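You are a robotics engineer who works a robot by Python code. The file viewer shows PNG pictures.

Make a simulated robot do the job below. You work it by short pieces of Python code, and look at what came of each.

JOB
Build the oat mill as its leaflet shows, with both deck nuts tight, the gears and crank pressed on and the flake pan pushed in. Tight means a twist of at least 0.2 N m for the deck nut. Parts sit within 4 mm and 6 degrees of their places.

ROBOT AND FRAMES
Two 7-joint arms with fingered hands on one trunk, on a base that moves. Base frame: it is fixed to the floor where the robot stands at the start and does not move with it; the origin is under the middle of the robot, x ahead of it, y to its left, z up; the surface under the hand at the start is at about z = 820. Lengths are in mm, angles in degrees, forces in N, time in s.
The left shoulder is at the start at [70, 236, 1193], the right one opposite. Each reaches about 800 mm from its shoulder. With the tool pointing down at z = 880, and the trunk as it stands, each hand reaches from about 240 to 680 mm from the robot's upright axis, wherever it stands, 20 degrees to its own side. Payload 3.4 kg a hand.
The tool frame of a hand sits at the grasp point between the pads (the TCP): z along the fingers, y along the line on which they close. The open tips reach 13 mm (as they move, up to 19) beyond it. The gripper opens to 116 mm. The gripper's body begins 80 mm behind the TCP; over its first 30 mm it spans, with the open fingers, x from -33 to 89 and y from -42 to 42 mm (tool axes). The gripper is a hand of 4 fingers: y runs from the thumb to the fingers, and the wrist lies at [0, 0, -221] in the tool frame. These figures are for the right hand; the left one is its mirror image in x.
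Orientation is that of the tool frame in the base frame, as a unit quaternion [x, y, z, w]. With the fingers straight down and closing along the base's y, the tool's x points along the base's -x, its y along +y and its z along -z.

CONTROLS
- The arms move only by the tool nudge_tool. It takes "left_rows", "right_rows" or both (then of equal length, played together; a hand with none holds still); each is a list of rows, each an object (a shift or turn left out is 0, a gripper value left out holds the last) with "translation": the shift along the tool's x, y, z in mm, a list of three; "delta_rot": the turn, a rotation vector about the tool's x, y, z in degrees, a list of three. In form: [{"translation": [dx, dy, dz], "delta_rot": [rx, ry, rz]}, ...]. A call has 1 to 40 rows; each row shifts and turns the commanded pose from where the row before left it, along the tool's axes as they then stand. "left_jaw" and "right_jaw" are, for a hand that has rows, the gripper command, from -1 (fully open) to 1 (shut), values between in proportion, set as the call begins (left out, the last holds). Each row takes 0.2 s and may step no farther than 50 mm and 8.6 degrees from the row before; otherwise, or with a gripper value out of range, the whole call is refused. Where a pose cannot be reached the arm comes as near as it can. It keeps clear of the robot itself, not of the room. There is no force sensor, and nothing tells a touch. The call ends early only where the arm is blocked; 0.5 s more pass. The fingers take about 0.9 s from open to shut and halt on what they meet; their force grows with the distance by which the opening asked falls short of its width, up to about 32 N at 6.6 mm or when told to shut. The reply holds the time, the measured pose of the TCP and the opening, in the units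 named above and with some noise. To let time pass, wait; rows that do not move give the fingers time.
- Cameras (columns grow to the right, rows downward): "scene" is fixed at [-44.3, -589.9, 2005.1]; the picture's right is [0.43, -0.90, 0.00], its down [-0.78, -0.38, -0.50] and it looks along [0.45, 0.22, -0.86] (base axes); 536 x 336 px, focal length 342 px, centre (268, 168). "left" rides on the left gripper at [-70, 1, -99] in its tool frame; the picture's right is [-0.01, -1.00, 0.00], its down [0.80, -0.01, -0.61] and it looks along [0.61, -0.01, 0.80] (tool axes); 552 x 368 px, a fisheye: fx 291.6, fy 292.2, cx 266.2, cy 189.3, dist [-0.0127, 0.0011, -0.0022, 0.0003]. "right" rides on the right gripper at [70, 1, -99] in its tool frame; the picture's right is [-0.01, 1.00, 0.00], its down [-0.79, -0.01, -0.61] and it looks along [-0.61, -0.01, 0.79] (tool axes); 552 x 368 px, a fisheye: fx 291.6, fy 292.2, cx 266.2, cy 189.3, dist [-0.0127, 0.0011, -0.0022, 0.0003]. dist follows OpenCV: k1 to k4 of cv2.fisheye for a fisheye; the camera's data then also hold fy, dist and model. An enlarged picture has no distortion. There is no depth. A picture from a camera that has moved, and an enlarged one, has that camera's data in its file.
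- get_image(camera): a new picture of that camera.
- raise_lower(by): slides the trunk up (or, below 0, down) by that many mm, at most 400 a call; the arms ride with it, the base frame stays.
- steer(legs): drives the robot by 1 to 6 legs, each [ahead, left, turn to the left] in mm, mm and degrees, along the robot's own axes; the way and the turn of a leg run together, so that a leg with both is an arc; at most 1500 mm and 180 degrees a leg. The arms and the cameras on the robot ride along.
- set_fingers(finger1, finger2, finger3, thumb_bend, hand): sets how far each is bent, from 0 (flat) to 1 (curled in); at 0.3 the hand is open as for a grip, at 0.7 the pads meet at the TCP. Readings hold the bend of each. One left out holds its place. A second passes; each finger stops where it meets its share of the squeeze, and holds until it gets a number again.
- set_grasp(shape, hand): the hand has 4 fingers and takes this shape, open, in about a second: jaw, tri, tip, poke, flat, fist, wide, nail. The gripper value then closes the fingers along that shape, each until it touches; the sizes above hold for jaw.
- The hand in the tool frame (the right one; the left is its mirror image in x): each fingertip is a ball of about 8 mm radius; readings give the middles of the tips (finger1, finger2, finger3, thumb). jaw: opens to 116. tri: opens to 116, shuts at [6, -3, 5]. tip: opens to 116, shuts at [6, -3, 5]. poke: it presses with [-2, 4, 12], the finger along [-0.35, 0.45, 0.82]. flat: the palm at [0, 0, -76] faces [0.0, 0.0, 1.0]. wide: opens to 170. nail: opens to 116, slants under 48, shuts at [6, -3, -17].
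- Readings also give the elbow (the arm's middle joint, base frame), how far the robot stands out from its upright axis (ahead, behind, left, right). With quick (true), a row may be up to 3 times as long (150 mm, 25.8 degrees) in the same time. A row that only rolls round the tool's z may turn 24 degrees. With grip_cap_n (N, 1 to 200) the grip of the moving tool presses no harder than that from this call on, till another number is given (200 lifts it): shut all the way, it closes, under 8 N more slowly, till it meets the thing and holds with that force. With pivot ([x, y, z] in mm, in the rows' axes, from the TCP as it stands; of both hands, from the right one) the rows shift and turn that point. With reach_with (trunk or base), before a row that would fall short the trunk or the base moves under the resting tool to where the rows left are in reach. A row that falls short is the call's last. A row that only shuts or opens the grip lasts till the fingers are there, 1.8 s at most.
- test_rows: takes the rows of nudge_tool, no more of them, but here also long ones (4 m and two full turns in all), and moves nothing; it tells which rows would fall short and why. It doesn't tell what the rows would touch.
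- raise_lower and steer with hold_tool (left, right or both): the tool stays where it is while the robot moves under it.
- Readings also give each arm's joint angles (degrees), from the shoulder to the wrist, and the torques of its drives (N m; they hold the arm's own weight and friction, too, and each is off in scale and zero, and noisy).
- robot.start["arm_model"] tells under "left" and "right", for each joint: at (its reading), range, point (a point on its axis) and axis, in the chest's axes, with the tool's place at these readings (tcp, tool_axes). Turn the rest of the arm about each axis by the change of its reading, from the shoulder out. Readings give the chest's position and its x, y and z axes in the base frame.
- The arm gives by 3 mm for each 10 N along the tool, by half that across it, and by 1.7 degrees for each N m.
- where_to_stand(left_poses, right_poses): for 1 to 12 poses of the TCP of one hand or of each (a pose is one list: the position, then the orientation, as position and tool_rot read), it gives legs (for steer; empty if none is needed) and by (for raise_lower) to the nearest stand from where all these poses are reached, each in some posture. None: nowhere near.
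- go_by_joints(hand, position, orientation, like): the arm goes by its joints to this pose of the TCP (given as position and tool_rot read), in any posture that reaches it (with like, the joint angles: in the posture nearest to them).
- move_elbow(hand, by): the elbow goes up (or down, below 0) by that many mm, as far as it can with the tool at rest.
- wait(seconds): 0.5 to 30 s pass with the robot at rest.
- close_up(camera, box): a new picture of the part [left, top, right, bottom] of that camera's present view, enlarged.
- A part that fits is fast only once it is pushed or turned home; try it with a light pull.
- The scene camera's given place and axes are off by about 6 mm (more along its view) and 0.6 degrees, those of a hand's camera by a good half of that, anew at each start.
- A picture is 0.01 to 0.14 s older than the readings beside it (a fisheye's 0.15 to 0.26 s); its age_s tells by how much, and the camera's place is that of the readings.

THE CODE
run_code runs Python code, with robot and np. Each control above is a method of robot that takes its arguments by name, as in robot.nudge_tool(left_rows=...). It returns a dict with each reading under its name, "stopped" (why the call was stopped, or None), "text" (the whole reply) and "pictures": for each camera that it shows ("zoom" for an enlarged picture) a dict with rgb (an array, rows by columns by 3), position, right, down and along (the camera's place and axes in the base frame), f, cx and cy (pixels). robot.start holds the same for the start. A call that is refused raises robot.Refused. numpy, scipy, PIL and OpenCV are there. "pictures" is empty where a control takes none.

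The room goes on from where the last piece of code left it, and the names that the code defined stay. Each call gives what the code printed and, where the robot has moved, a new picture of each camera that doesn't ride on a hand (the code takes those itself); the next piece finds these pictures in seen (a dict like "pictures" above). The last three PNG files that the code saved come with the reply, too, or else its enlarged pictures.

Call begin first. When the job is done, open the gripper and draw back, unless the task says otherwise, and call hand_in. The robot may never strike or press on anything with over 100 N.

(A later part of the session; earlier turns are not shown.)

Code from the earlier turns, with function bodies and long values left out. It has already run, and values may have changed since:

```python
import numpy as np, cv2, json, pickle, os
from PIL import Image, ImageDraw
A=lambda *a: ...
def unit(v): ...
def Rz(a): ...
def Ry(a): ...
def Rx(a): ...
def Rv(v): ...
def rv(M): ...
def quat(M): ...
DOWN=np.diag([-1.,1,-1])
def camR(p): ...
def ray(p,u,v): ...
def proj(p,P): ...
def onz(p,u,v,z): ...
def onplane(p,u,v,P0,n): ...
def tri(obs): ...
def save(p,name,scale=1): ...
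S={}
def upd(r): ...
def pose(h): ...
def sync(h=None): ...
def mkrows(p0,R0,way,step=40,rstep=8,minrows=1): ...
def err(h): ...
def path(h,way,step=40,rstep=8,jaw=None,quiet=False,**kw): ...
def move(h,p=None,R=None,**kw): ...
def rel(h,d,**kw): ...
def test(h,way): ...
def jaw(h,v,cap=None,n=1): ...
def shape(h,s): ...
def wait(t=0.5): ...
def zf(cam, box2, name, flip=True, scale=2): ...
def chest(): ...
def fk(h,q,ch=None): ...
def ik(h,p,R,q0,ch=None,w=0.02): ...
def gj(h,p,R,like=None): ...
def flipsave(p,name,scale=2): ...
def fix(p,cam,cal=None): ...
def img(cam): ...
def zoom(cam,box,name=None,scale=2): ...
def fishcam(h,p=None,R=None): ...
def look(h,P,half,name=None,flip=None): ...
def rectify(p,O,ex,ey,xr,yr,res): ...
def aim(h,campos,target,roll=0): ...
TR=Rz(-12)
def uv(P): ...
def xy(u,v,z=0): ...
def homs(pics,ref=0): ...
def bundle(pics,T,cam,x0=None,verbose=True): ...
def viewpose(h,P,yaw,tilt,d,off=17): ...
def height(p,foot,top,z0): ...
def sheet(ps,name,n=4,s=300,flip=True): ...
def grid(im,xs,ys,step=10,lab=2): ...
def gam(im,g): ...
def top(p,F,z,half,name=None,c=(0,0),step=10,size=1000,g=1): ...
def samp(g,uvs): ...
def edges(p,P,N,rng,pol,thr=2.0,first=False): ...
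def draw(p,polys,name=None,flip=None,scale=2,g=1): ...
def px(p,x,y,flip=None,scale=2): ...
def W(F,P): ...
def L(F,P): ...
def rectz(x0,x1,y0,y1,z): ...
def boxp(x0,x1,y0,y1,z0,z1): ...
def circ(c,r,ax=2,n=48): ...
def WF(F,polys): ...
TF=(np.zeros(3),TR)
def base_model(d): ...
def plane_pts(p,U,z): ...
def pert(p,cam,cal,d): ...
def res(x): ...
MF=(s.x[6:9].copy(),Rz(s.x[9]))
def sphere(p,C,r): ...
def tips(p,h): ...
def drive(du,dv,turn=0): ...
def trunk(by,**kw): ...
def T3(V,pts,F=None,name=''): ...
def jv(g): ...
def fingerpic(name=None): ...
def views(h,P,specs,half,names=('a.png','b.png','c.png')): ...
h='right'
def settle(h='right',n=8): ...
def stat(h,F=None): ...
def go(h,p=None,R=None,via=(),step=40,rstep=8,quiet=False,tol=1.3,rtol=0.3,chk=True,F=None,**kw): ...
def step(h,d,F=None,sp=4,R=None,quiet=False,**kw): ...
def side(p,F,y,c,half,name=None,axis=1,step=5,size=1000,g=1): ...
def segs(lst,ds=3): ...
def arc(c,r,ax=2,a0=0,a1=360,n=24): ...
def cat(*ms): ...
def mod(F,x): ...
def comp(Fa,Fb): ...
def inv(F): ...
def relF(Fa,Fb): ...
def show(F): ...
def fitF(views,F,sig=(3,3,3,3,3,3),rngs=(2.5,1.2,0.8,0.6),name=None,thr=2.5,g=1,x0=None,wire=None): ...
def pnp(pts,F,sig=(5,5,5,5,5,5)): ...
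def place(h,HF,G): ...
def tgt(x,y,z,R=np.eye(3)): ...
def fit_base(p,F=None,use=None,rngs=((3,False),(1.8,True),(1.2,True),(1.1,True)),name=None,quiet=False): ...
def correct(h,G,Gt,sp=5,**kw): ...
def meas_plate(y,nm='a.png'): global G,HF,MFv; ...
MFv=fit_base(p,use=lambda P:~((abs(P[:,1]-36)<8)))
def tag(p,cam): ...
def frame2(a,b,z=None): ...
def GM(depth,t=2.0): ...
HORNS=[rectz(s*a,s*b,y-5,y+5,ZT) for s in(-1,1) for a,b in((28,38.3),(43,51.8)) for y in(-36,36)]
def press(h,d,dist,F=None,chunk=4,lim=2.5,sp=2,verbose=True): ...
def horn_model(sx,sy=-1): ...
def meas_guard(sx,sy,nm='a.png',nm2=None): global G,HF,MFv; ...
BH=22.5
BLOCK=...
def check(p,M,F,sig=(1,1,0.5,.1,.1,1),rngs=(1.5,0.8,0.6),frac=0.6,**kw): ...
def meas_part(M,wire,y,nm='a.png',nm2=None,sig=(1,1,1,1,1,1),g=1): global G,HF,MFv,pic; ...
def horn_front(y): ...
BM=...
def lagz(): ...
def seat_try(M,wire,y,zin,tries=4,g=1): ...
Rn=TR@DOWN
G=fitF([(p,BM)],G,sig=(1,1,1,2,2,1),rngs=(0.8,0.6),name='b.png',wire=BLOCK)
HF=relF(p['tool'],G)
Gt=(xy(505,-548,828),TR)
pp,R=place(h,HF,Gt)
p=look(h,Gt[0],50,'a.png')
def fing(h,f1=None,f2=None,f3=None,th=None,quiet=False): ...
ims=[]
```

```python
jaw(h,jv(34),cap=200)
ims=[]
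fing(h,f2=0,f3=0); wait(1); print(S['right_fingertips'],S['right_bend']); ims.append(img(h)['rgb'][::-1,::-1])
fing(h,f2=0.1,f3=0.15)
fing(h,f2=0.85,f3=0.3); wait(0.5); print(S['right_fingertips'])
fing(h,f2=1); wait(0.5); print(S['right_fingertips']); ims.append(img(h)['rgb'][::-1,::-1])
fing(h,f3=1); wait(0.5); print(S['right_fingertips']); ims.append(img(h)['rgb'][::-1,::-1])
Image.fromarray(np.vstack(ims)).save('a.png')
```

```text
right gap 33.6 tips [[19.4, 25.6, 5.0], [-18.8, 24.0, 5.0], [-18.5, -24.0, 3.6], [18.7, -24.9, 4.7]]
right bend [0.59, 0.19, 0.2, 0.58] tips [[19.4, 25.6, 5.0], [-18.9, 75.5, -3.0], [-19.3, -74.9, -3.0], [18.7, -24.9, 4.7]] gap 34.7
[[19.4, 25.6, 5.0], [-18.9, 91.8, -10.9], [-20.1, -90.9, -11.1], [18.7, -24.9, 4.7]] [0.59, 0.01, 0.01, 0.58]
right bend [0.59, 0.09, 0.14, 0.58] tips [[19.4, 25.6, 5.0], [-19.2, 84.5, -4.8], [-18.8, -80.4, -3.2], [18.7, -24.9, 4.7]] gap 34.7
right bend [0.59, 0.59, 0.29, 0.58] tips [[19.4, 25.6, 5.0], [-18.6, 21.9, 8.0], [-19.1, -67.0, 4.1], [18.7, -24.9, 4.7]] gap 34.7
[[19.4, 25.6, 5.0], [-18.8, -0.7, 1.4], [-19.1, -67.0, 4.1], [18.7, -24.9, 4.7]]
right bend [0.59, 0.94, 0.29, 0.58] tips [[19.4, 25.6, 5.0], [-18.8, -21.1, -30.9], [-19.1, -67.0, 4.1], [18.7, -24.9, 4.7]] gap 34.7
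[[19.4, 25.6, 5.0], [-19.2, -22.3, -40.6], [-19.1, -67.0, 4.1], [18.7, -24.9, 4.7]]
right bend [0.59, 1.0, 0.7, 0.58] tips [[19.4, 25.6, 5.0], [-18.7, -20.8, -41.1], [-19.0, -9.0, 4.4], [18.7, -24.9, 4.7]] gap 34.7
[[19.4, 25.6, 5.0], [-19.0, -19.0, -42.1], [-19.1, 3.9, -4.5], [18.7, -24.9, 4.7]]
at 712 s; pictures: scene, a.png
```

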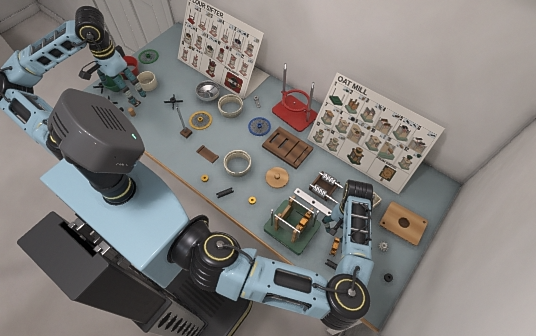

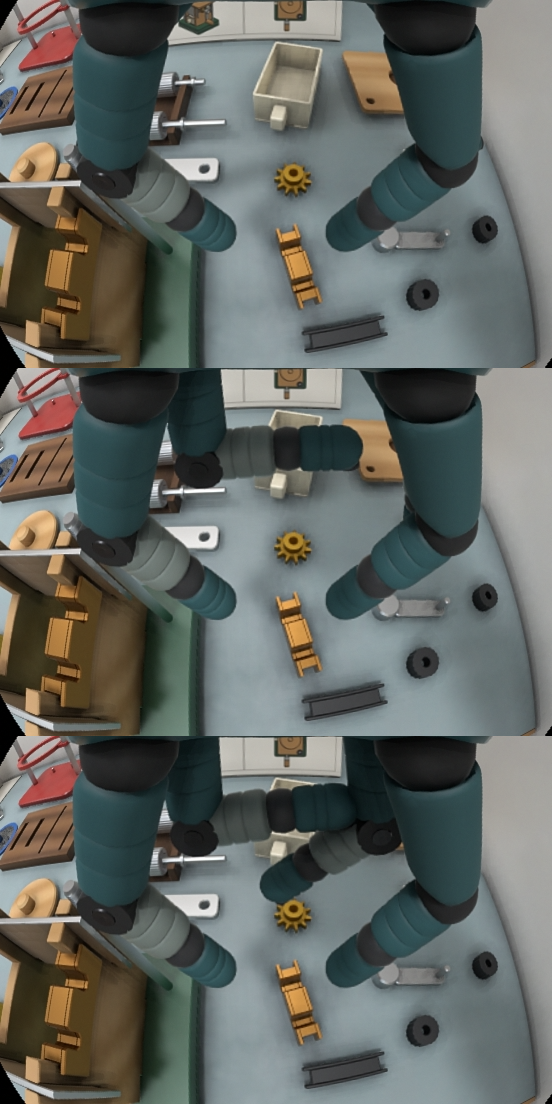

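```python
fing(h,f3=0.3); fing(h,f2=0.4); wait(0.8); fing(h,f3=1); wait(1.2); print(S['right_fingertips'])
p0=p
G=frame2((onz(*px(p0,741,878),842.5)+onz(*px(p0,917,820),842.5))/2,(onz(*px(p0,525,191),842.5)+onz(*px(p0,665,158),842.5))/2,820)
G=check(p0,BM,G); BF=G
go(h,W(BF,[19,0,45]),BF[1]@DOWN,step=15,F=BF)
p=look(h,W(BF,[0,0,15]),45)
G=check(p,BM,BF,name='b.png',wire=BLOCK,frac=0.5); print(L(G,p['tool'][0]))
correct(h,p['tool'],comp(G,(A(19,0,18),DOWN)),sp=4); stat(h,G)
fing(h,f1=0.8,th=0.8); wait(0.5); print(S['right_fingertips'])
HF=relF(pose(h),G)
step(h,[0,0,16],G,sp=4); step(h,[0,0,60],G,sp=20)
p=look(h,W(pose(h),[15,0,0]),45)
G=check(p,BM,comp(p['tool'],HF),sig=(2,2,2,4,4,3),rngs=(2,1.2,0.8,0.6),name='a.png',wire=BLOCK,frac=0.4); HF=relF(p['tool'],G); print(show(relF((np.zeros(3),DOWN),HF)))
```

```text
right bend [0.59, 1.0, 0.39, 0.58] tips [[19.4, 25.6, 5.0], [-19.0, -21.0, -41.4], [-18.2, -53.4, 5.8], [18.7, -24.9, 4.7]] gap 34.7
right bend [0.59, 0.62, 0.3, 0.58] tips [[19.4, 25.6, 5.0], [-18.5, 22.1, -2.6], [-18.5, -66.8, 5.3], [18.7, -24.9, 4.7]] gap 34.7
right bend [0.59, 0.4, 0.73, 0.58] tips [[19.4, 25.6, 5.0], [-18.9, 51.4, 5.0], [-18.9, -1.6, 2.1], [18.7, -24.9, 4.7]] gap 34.7
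[[19.4, 25.6, 5.0], [-18.9, 51.4, 5.0], [-19.0, 20.0, -22.7], [18.7, -24.9, 4.7]]
fit [ 0.08  0.04 -0.22  0.03 -0.03  0.53] sd [0.06 0.07 0.16 0.1  0.09 0.13] inl 112 / 137
right at [18.19  0.05 45.82] err [-0.81  0.05  0.82] rot [-0.25 -0.1  -0.05] gap 34.7 q [ 56  69 -84  91  76 -64 -81] elb [ 257. -636. 1227.]
fit [ 0.23 -0.65 -0.54  0.03 -0.05  0.09] sd [0.07 0.05 0.15 0.1  0.09 0.1 ] inl 119 / 137
[17.85  1.04 46.47]
right at [19.    1.63 17.44] err [-0.96  2.02  0.39] rot [ 0.14 -0.3  -0.06] gap 34.7
right bend [0.54, 0.4, 1.0, 0.85] tips [[18.5, 31.3, 5.7], [-18.9, 51.4, 5.0], [-18.8, 21.0, -40.8], [17.5, 5.5, -4.1]] gap 12.9
[[19.4, 32.1, 6.3], [-18.9, 51.4, 5.0], [-18.8, 21.0, -40.8], [19.2, 6.8, -6.4]]
right at [20.11  1.3  33.14] err [0.14 1.69 0.09] rot [ 0.14 -0.19 -0.29] gap 13.1
right at [20.37  0.95 93.34] err [0.41 1.34 0.29] rot [ 0.14 -0.19 -0.18] gap 13.1
fit [ 0.1   2.51 -0.2   7.83 -2.68  1.91] sd [0.91 0.32 0.94 0.91 1.94 0.2 ] inl 29 / 137
Traceback (most recent call last):
  File "code92", line 14, in <module>
    G=check(p,BM,comp(p['tool'],HF),sig=(2,2,2,4,4,3),rngs=(2,1.2,0.8,0.6),name='a.png',wire=BLOCK,frac=0.4); HF=relF(p['tool'],G); print(show(relF((np.zeros(3),DOWN),HF)))
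  File "code76", line 10, in check
    if a<frac*n: raise RuntimeError('part not where expected')
                 ^^^^^^^^^^^^^^^^^^^^^^^^^^^^^^^^^^^^^^^^^^^^^
RuntimeError: part not where expected
at 728 s; pictures: scene, b.png, a.png
```

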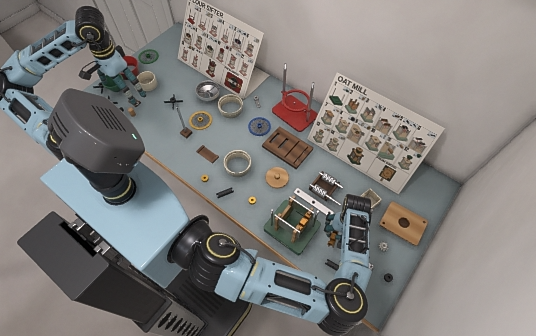

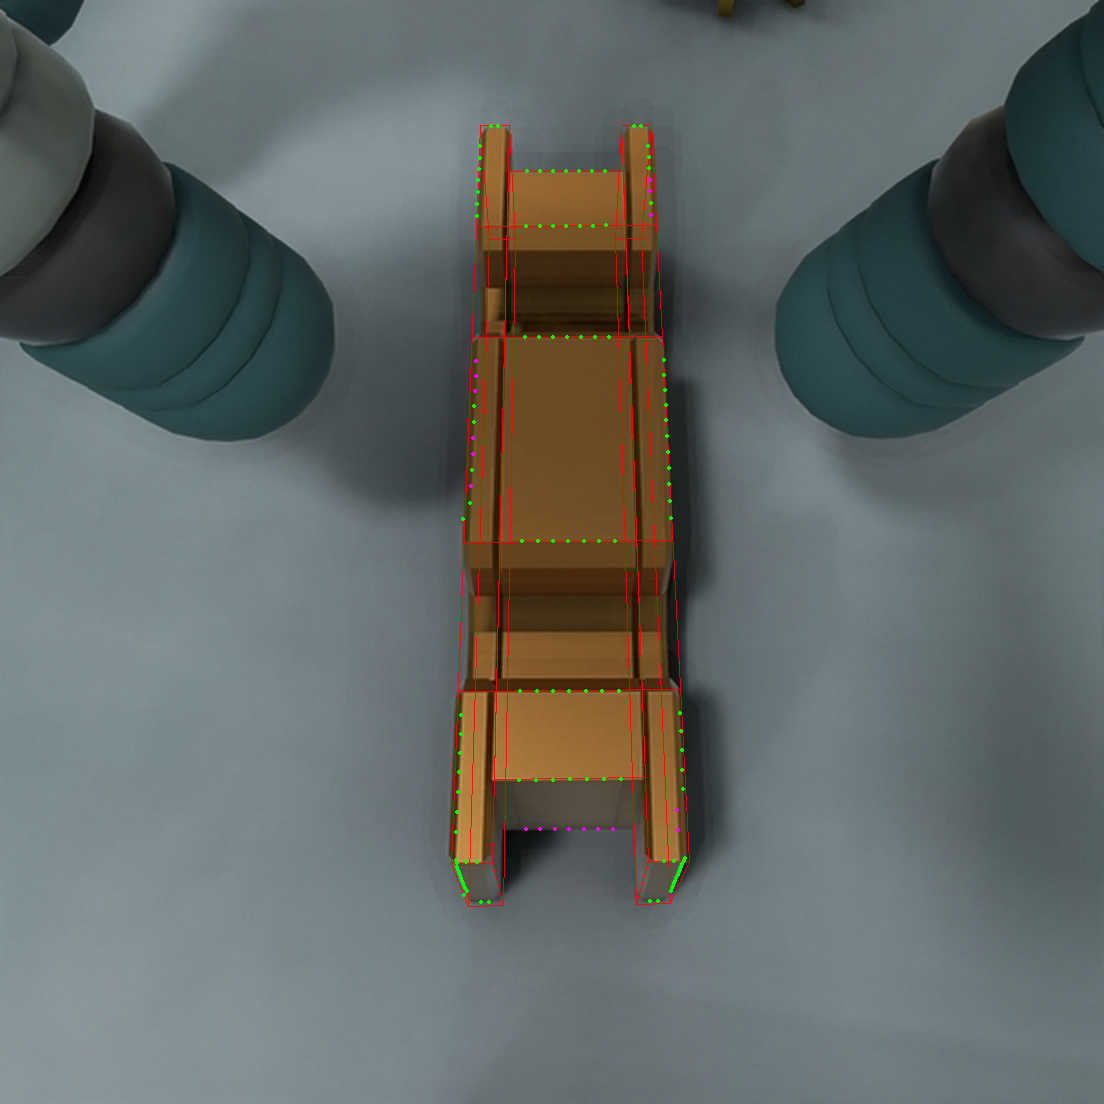

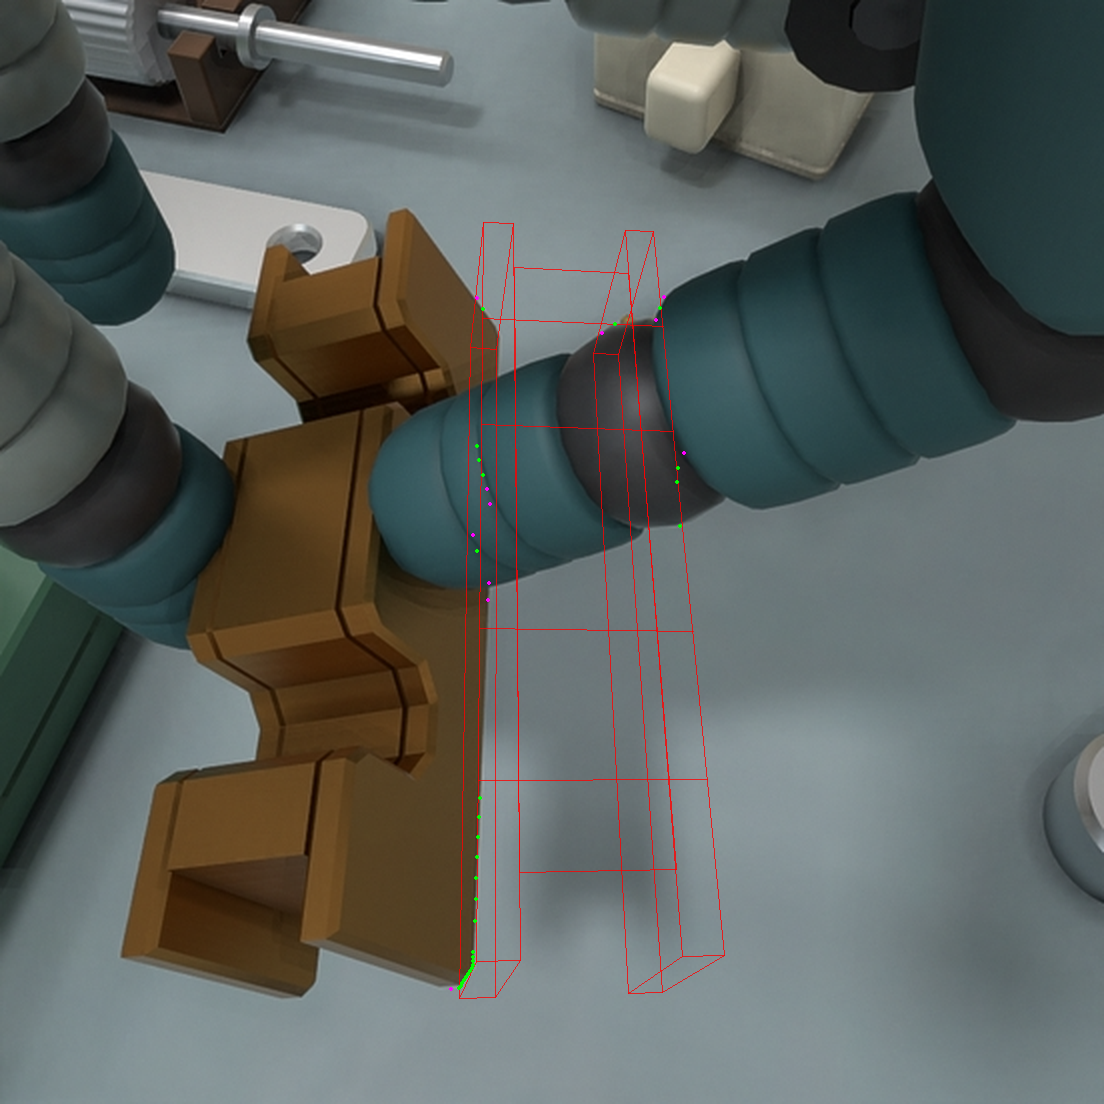

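```python
G0=comp(p['tool'],comp(HF,(A(0,10,3),Rx(-25))))
G=pnp([([32.9,7.2,BH],px(p,278,247)),([32.9,-7.2,BH],px(p,398,211)),([-32.9,7.2,BH],px(p,137,957)),([-32.9,-7.2,BH],px(p,315,940)),([-32.9,7.2,0.5],px(p,305,992)),([-32.9,-7.2,0.5],px(p,468,980))],G0,sig=(5,8,5,20,10,10))
draw(p,WF(G,BLOCK),'b.png'); HF=relF(p['tool'],G); print(show(relF((np.zeros(3),DOWN),HF)))
Gt=(xy(505,-555,830),TR); pp,R=place(h,HF,Gt); print(uv(pp),uv(R[:,2]))
for t in S['right_fingertips']: print(uv(W((pp,R),t)))
```

```text
pnp [ 0.3   6.13  1.02  3.21 -1.13 -0.64] res [ 0.15  0.08 -0.06  0.04 -0.18  0.2   0.    0.05 -0.39 -0.13  0.47 -0.24]
[-18.78  14.37 -16.19] [-22.07  -0.99  -0.31]
[ 524.09 -574.24  839.3 ] [-0.02  0.38 -0.93]
[ 504.3  -540.96  844.97]
[ 542.8  -524.56  853.68]
[ 543.58 -569.94  884.7 ]
[ 505.7  -569.81  848.79]
at 728 s; pictures: b.png
```

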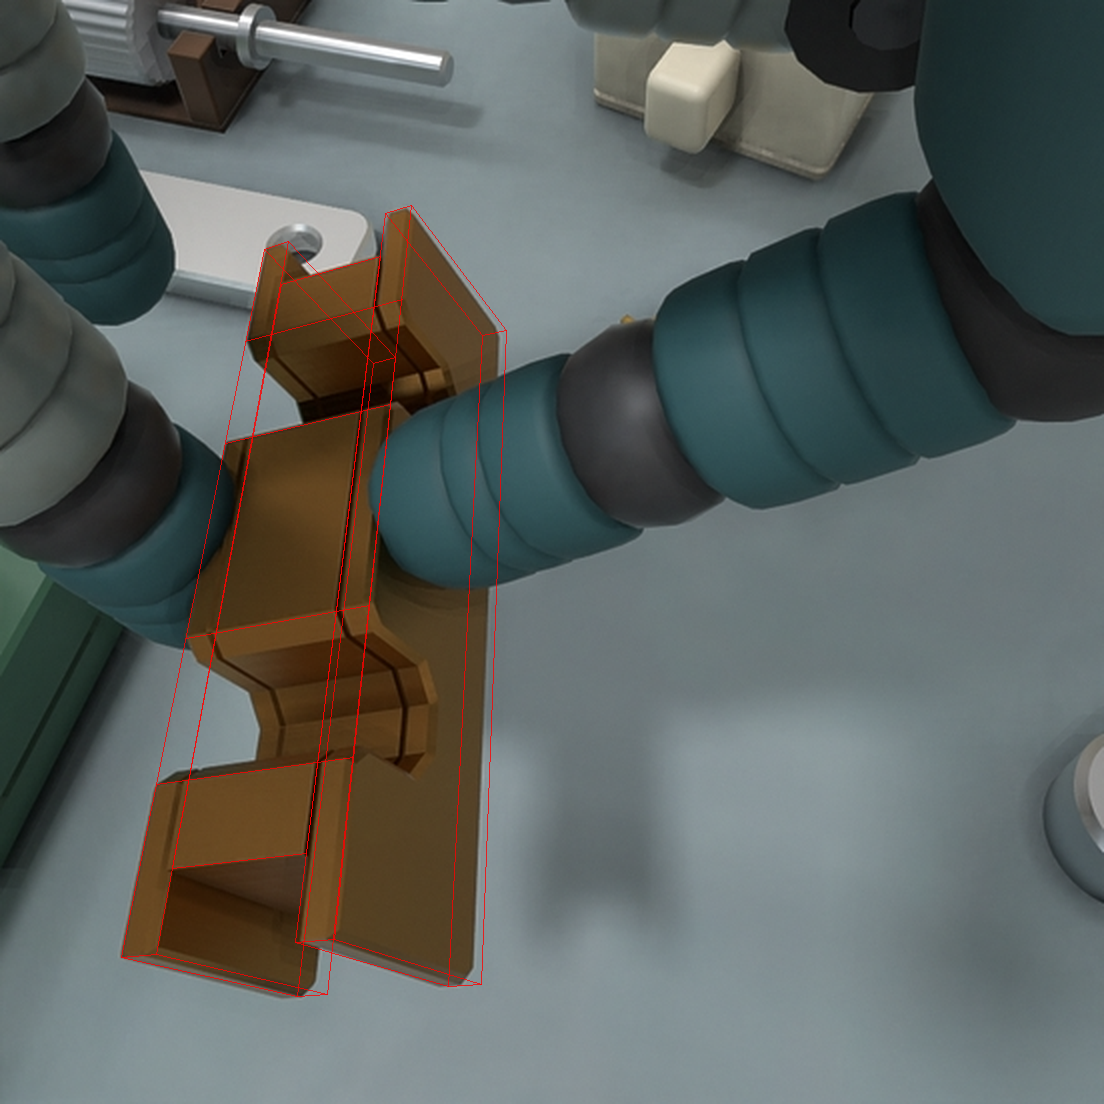

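```python
p=img('scene'); save(p,'a.png',2)
pic=look(h,W(pose(h),[15,14,8]),50); draw(pic,WF(comp(pic['tool'],HF),BLOCK),'b.png')
p=look('scene',W(MF,[0,-60,60]),220,'c.png')
```

```text
at 728 s; pictures: a.png, b.png, c.png
```

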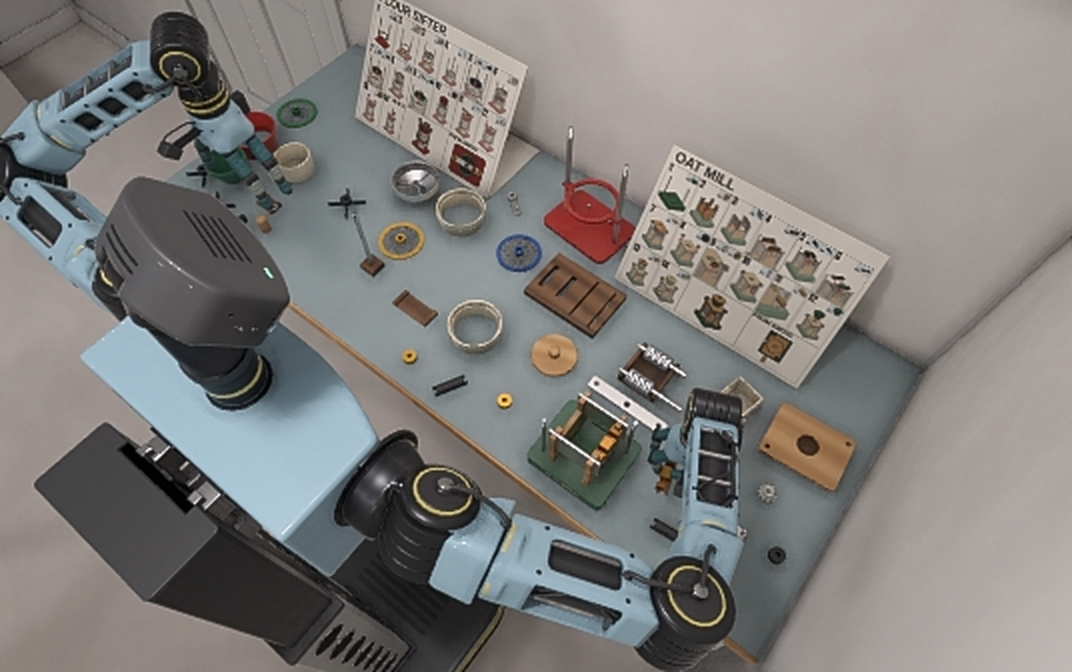

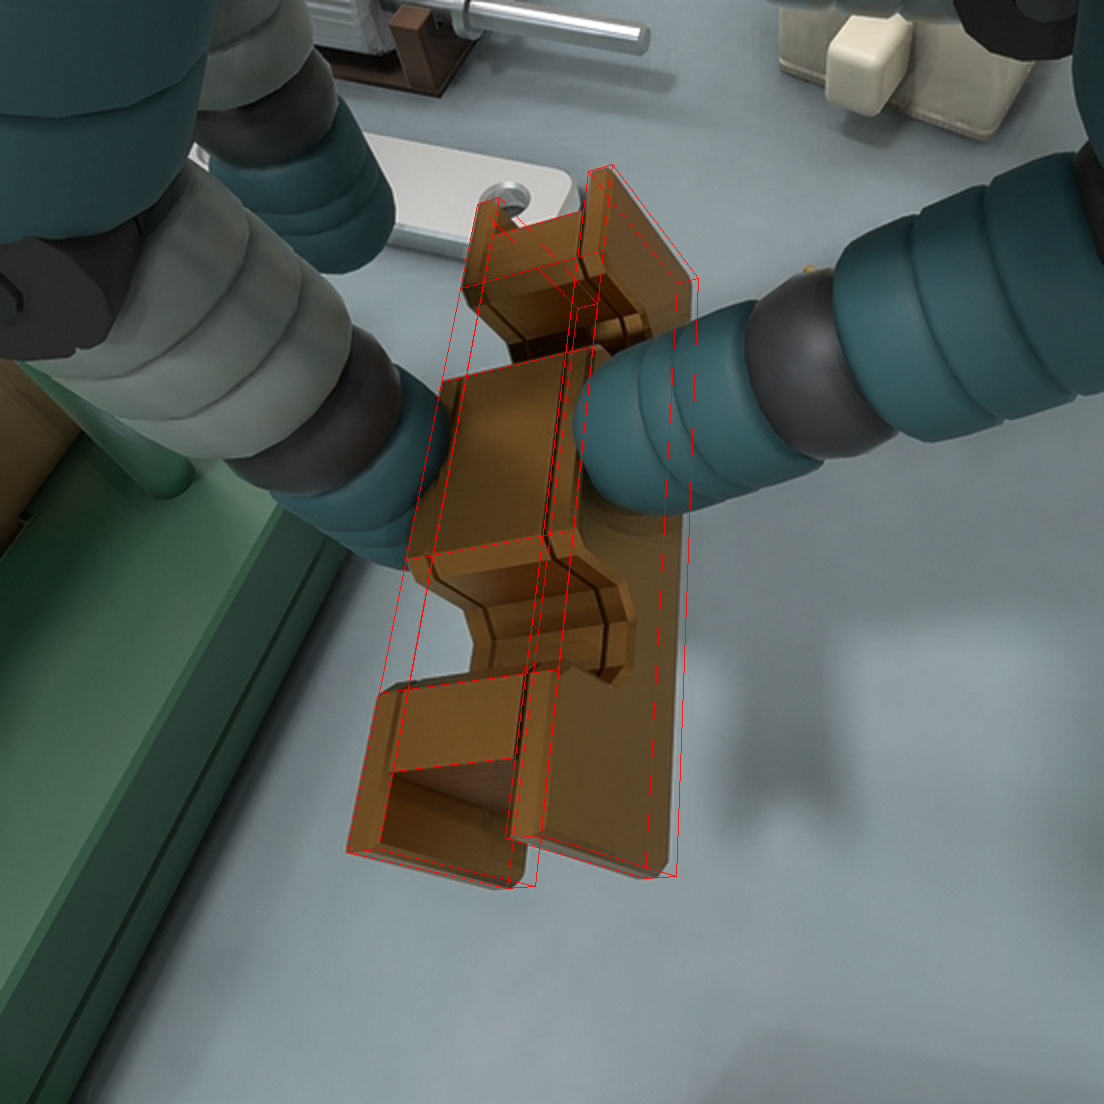

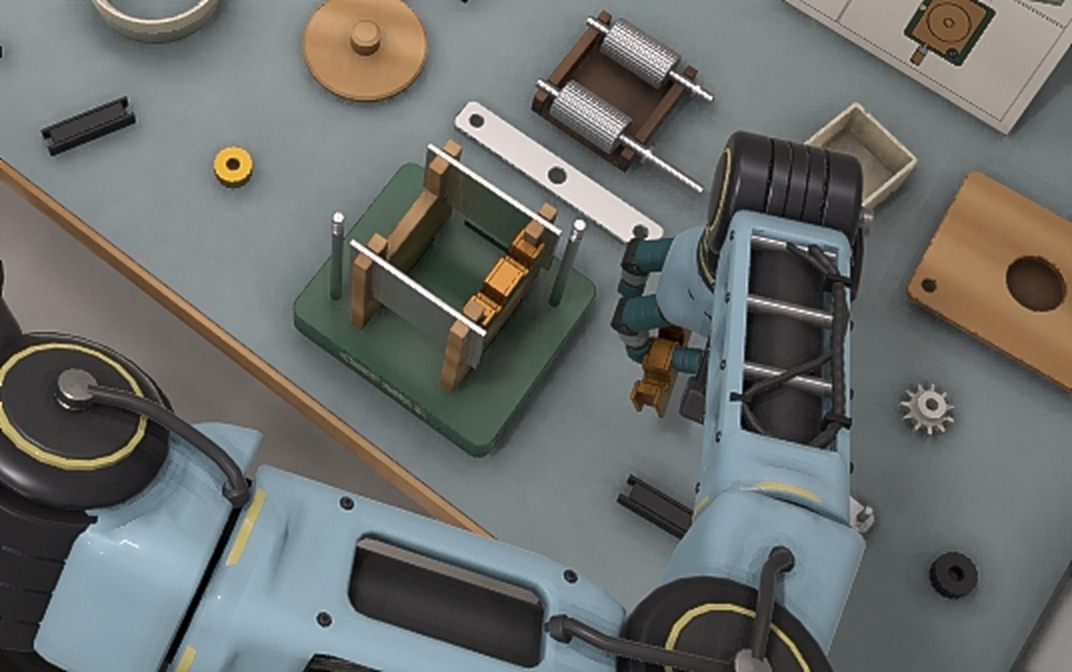

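```python
def meas_part(M,wire,y,nm='a.png',nm2=None,sig=(1,1,1,1,1,1),g=1,frac=0.35,c=(0,0,12)):
    global G,HF,MFv,pic
    pic=look(h,W(comp(pose(h),HF),c),48)
    G=check(pic,M,comp(pic['tool'],HF),sig=sig,rngs=(1.5,0.8,0.6),name=nm,wire=wire,frac=frac,g=g); HF=relF(pic['tool'],G)
    p=look(h,W(MF,[-30,y*0.2,110]),68)
    MFv=fitF([(p,horn_front(y))],MF,sig=(1,1,0.4,.05,.05,.1),rngs=(1.5,0.8,0.6),name=nm2,wire=HORNS)
    G=comp(p['tool'],HF)
    print('part in mill',show(relF(MFv,G)),'gap',S['right_finger_gap'])
pp,R=place(h,HF,tgt(0,36,160))
p0=pose(h)[0]
go(h,pp,R,via=[(A(p0[0],p0[1],pp[2]+10),None),(A(p0[0],p0[1],pp[2]+10),R)],step=25,rstep=5,F=MF)
pp,R=place(h,HF,tgt(0,36,119))
go(h,pp,R,step=15,F=MF)
meas_part(BM,BLOCK,36,'a.png','b.png')
look('scene',W(MF,[0,0,100]),120,'c.png');
```

```text
right at [ 20.87  17.08 170.01] err [1.78 0.31 0.71] rot [-0.03  0.12 -0.13] gap 13.4 q [ 68  75 -78 117  99 -71 -53] elb [ 249. -648. 1262.]
right at [ 19.61  17.23 127.61] err [ 0.52  0.46 -0.69] rot [ 0.04 -0.38  0.01] gap 13.4 q [ 64  73 -81 115  95 -65 -54] elb [ 252. -643. 1251.]
fit [-0.24  0.14  0.97 -1.48  0.24  0.16] sd [0.11 0.23 0.15 0.39 0.19 0.18] inl 111 / 137
fit [ 0.01  0.52 -0.08 -0.01 -0.    0.21] sd [0.11 0.22 0.31 0.05 0.05 0.08] inl 47 / 68
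part in mill [ -0.21  36.62 119.81] [-1.25 -0.04 -0.19] gap 13.4
at 738 s; pictures: scene, a.png, b.png, c.png
```

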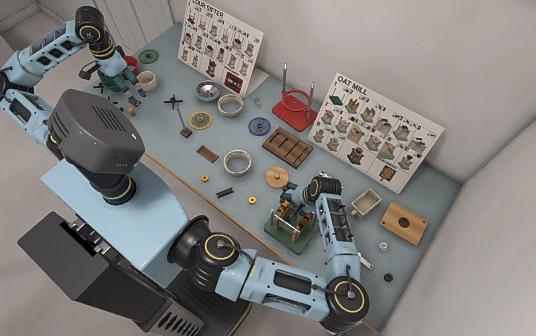

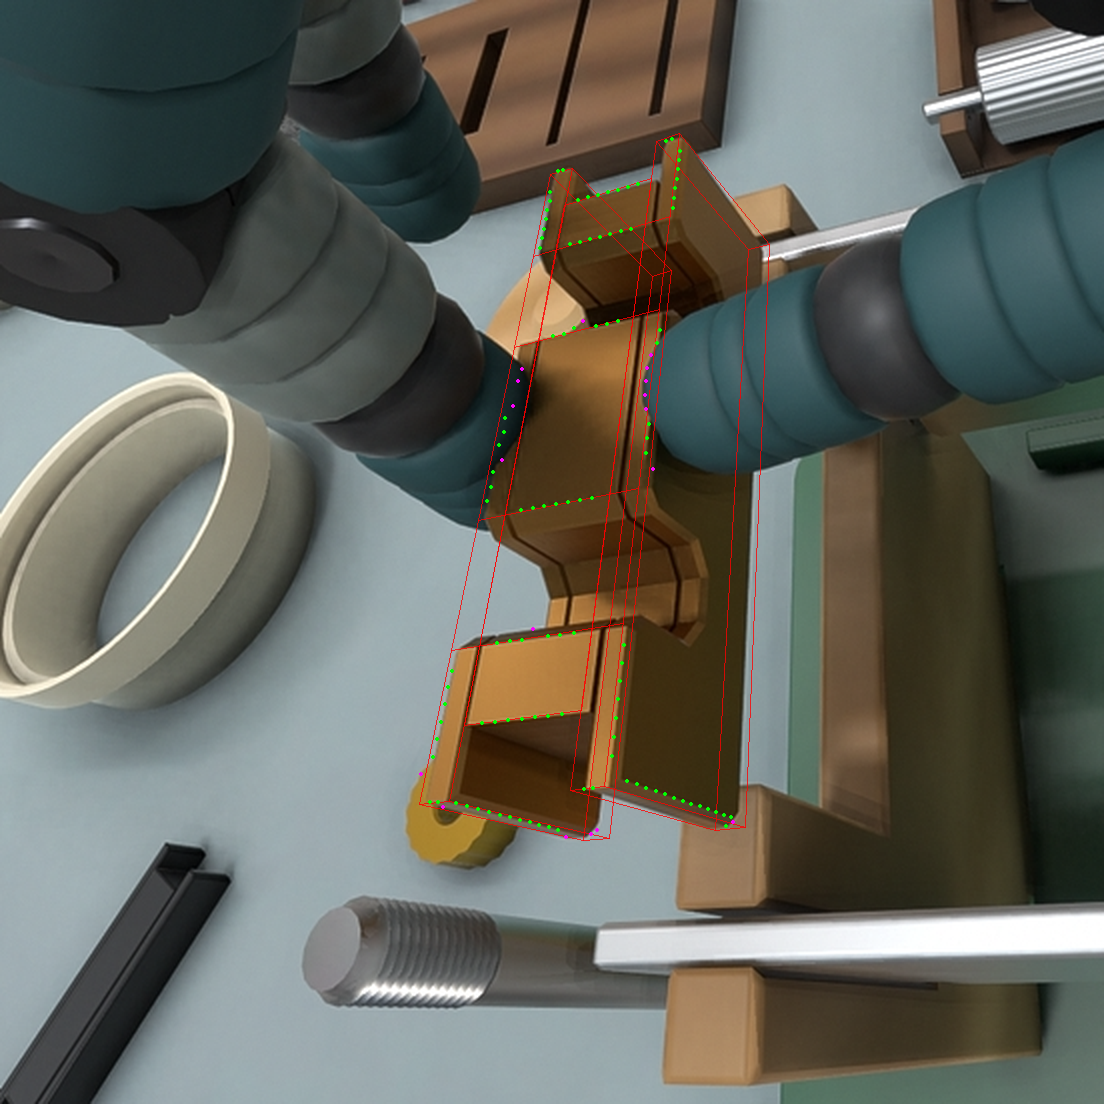

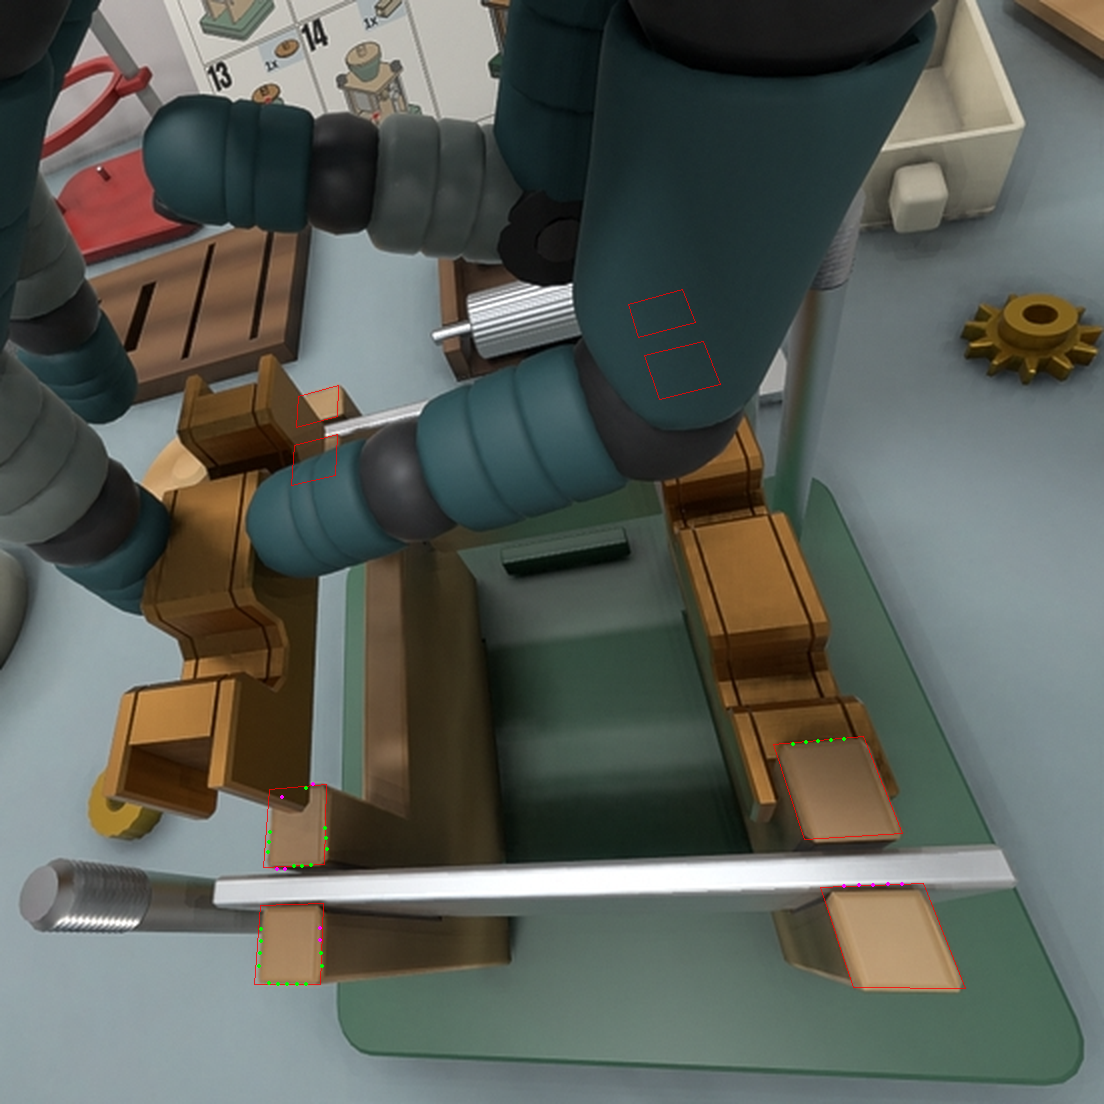

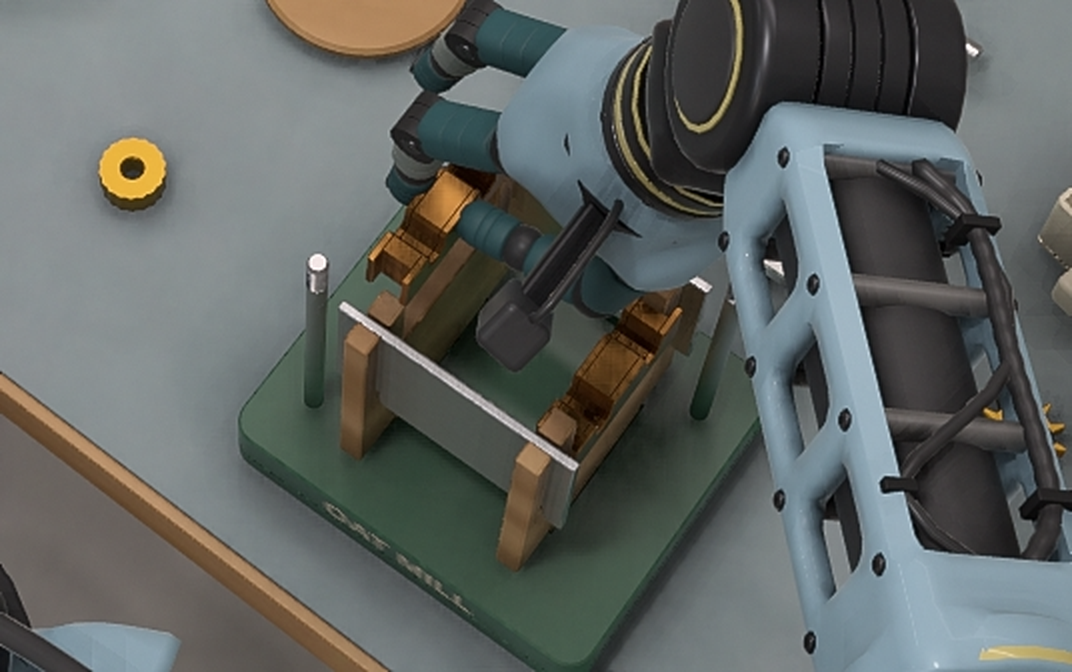

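```python
correct(h,G,comp(MFv,(A(0,36,112.5),np.eye(3))),sp=3)
meas_part(BM,BLOCK,36,'a.png')
c=L(MFv,G[0]); print(err(h))
```

```text
fit [-0.08 -0.16  0.1  -0.29  0.09  0.07] sd [0.12 0.23 0.15 0.39 0.2  0.18] inl 109 / 137
fit [ 0.27  1.09 -0.2  -0.02 -0.    0.21] sd [0.11 0.25 0.33 0.05 0.05 0.08] inl 46 / 68
part in mill [ -0.83  35.16 111.44] [-0.47  0.26  0.33] gap 13.4
(array([-1.23,  1.01, -1.22]), array([ 0.08, -0.28,  0.28]))
at 740 s; pictures: scene, a.png
```

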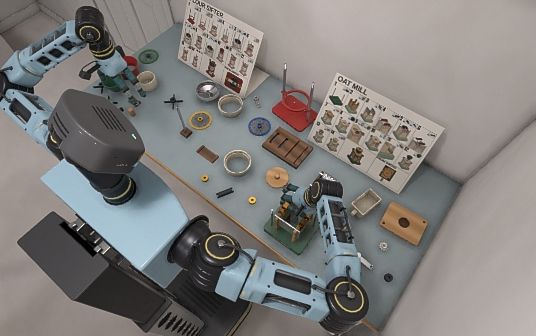

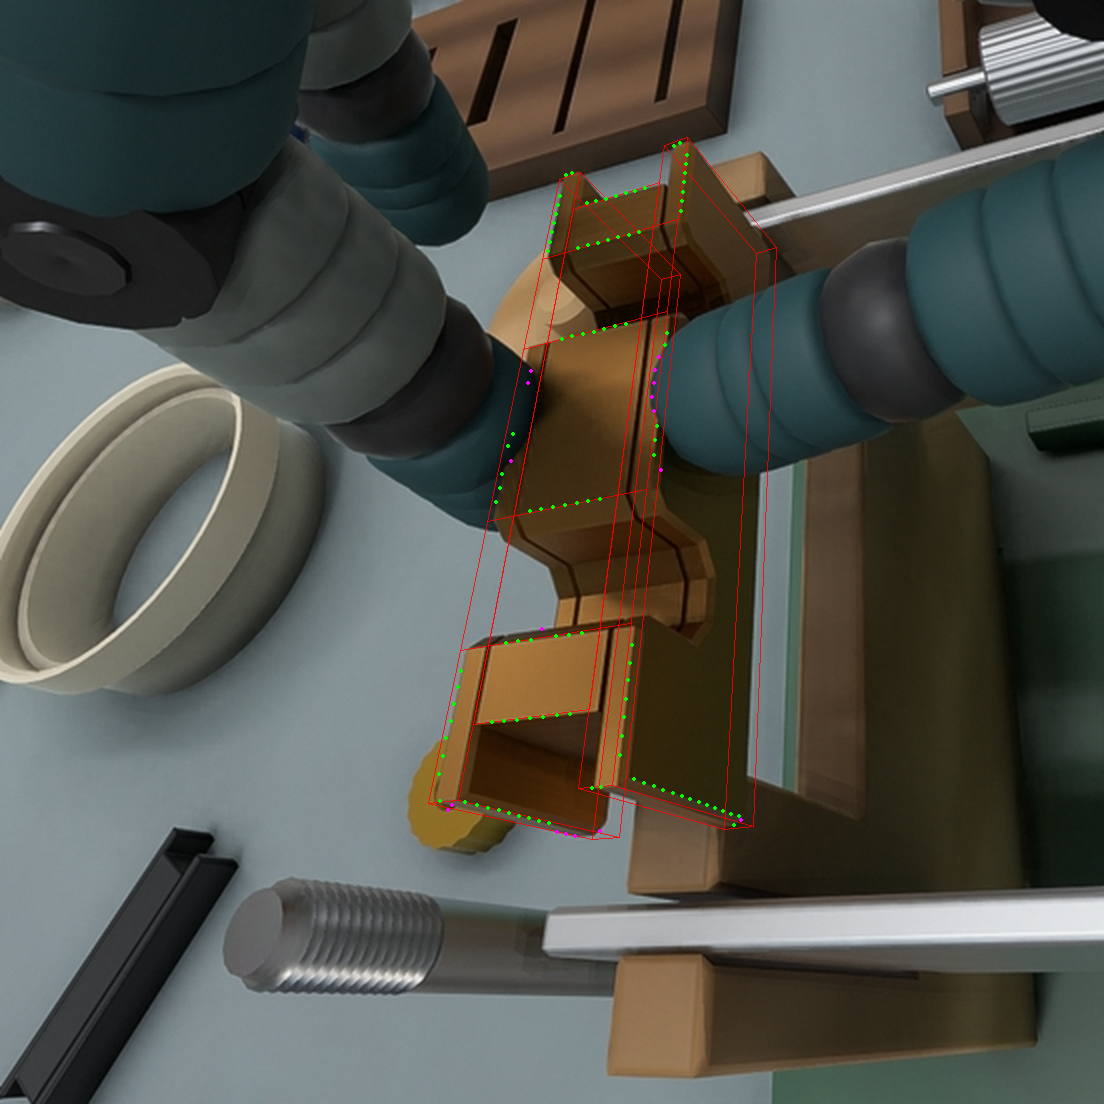

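```python
p=look(h,W(MF,[-36,36,112]),20); G=comp(p['tool'],HF)
draw(p,(WF(G,BLOCK),WF(MFv,HORNS),WF(MF,HORNS)),'a.png',g=0.7); flipsave(p,'b.png')
print(show(relF(MF,G)), L(MF,p['position']))
look('scene',W(MF,[0,36,115]),60,'c.png');
```

```text
[ -0.69  36.28 111.23] [-0.49  0.26  0.53] [-47.08 -22.15 205.54]
at 740 s; pictures: a.png, b.png, c.png
```

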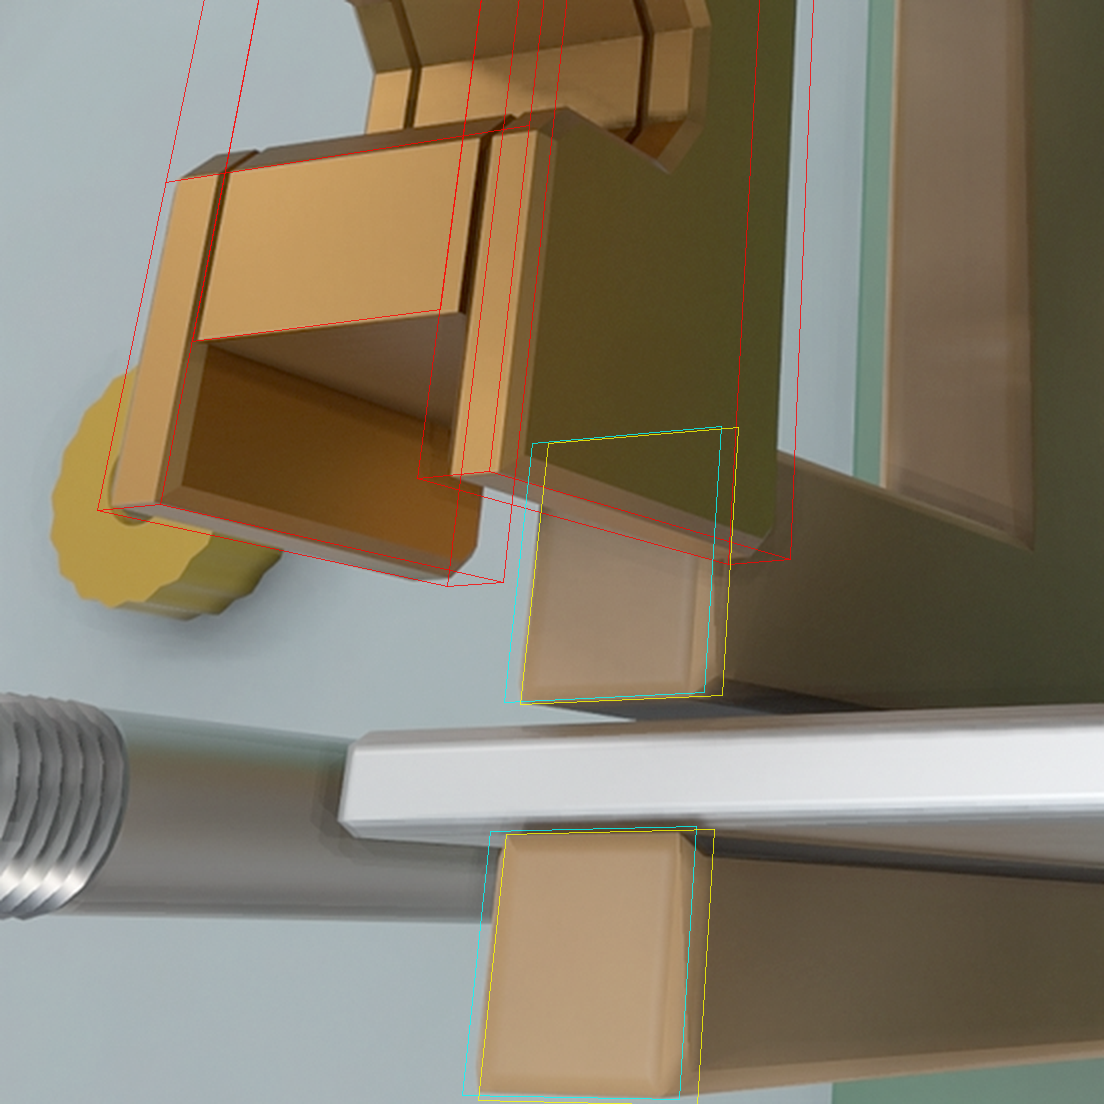

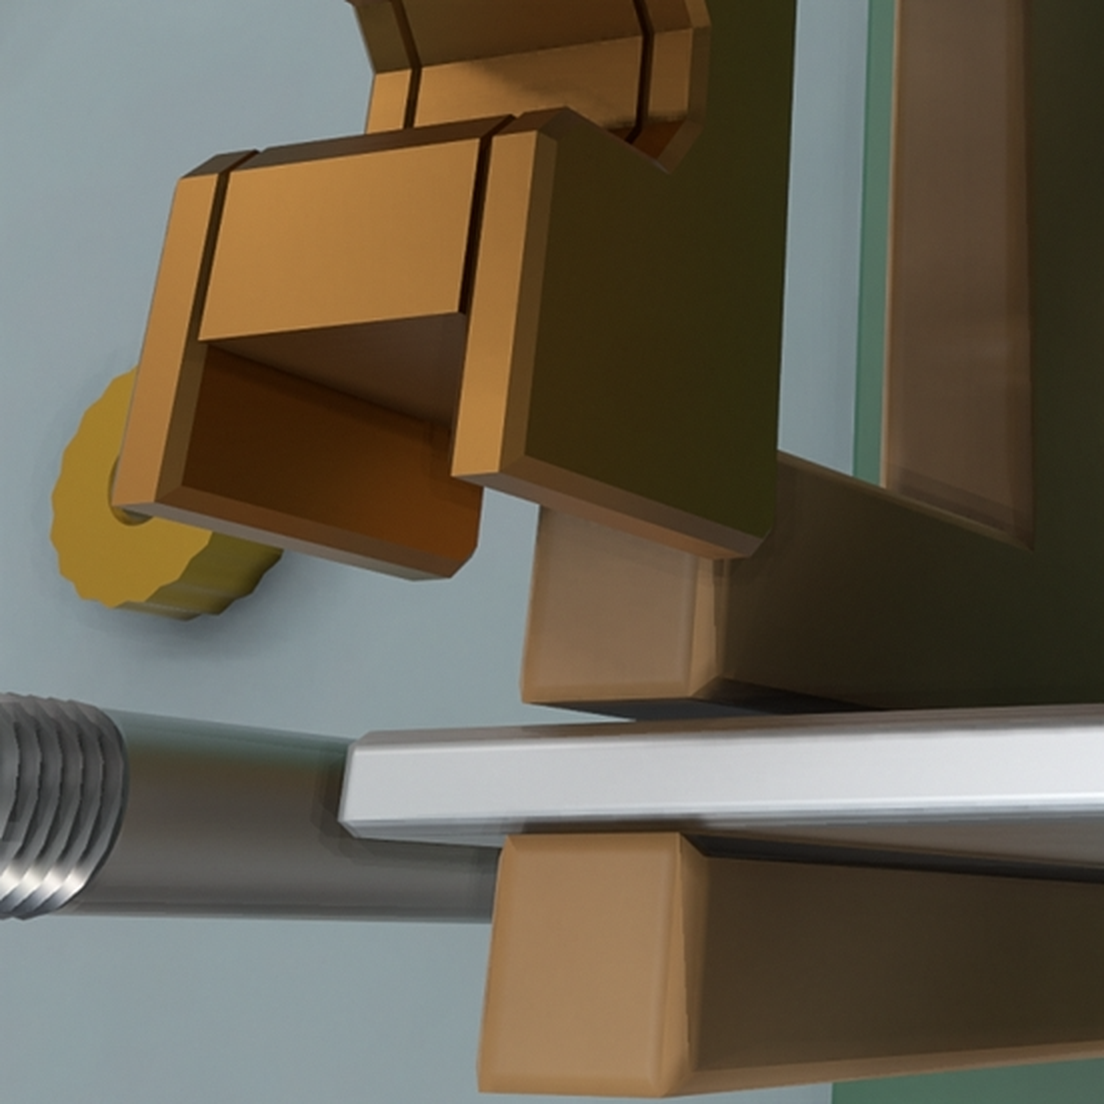

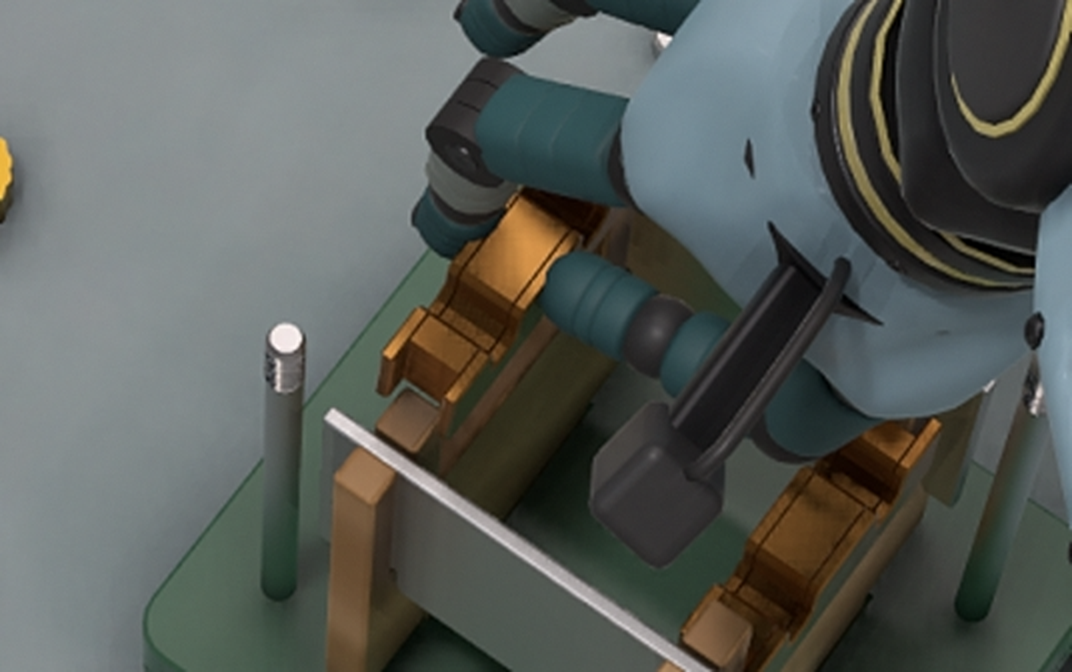

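```python
step(h,[0.7,0,0],MF,sp=1)
press(h,[0,0,-1],6,chunk=2,lim=2,sp=1)
meas_part(BM,BLOCK,36,'a.png'); print(show(relF(MF,G)))
```

```text
right at [ 17.97  16.79 119.31] err [-2.11  0.75 -1.22] rot [ 0.14 -0.25  0.28] gap 13.4
pressed 6 lags [-1.0, 1.0, 0.5]
right at [ 19.25  16.03 114.51] err [-0.83 -0.01 -0.02] rot [ 0.14 -0.25  0.28] gap 13.4
fit [ 0.02 -0.15  0.06 -0.26 -0.13 -0.1 ] sd [0.13 0.23 0.16 0.38 0.21 0.2 ] inl 107 / 137
fit [ 0.03  1.01 -0.4  -0.02 -0.    0.2 ] sd [0.12 0.24 0.3  0.05 0.05 0.08] inl 47 / 68
part in mill [  0.34  34.19 107.43] [-0.72  0.09  0.19] gap 13.4
[  0.25  35.24 107.01] [-0.74  0.08  0.39]
at 744 s; pictures: scene, a.png
```

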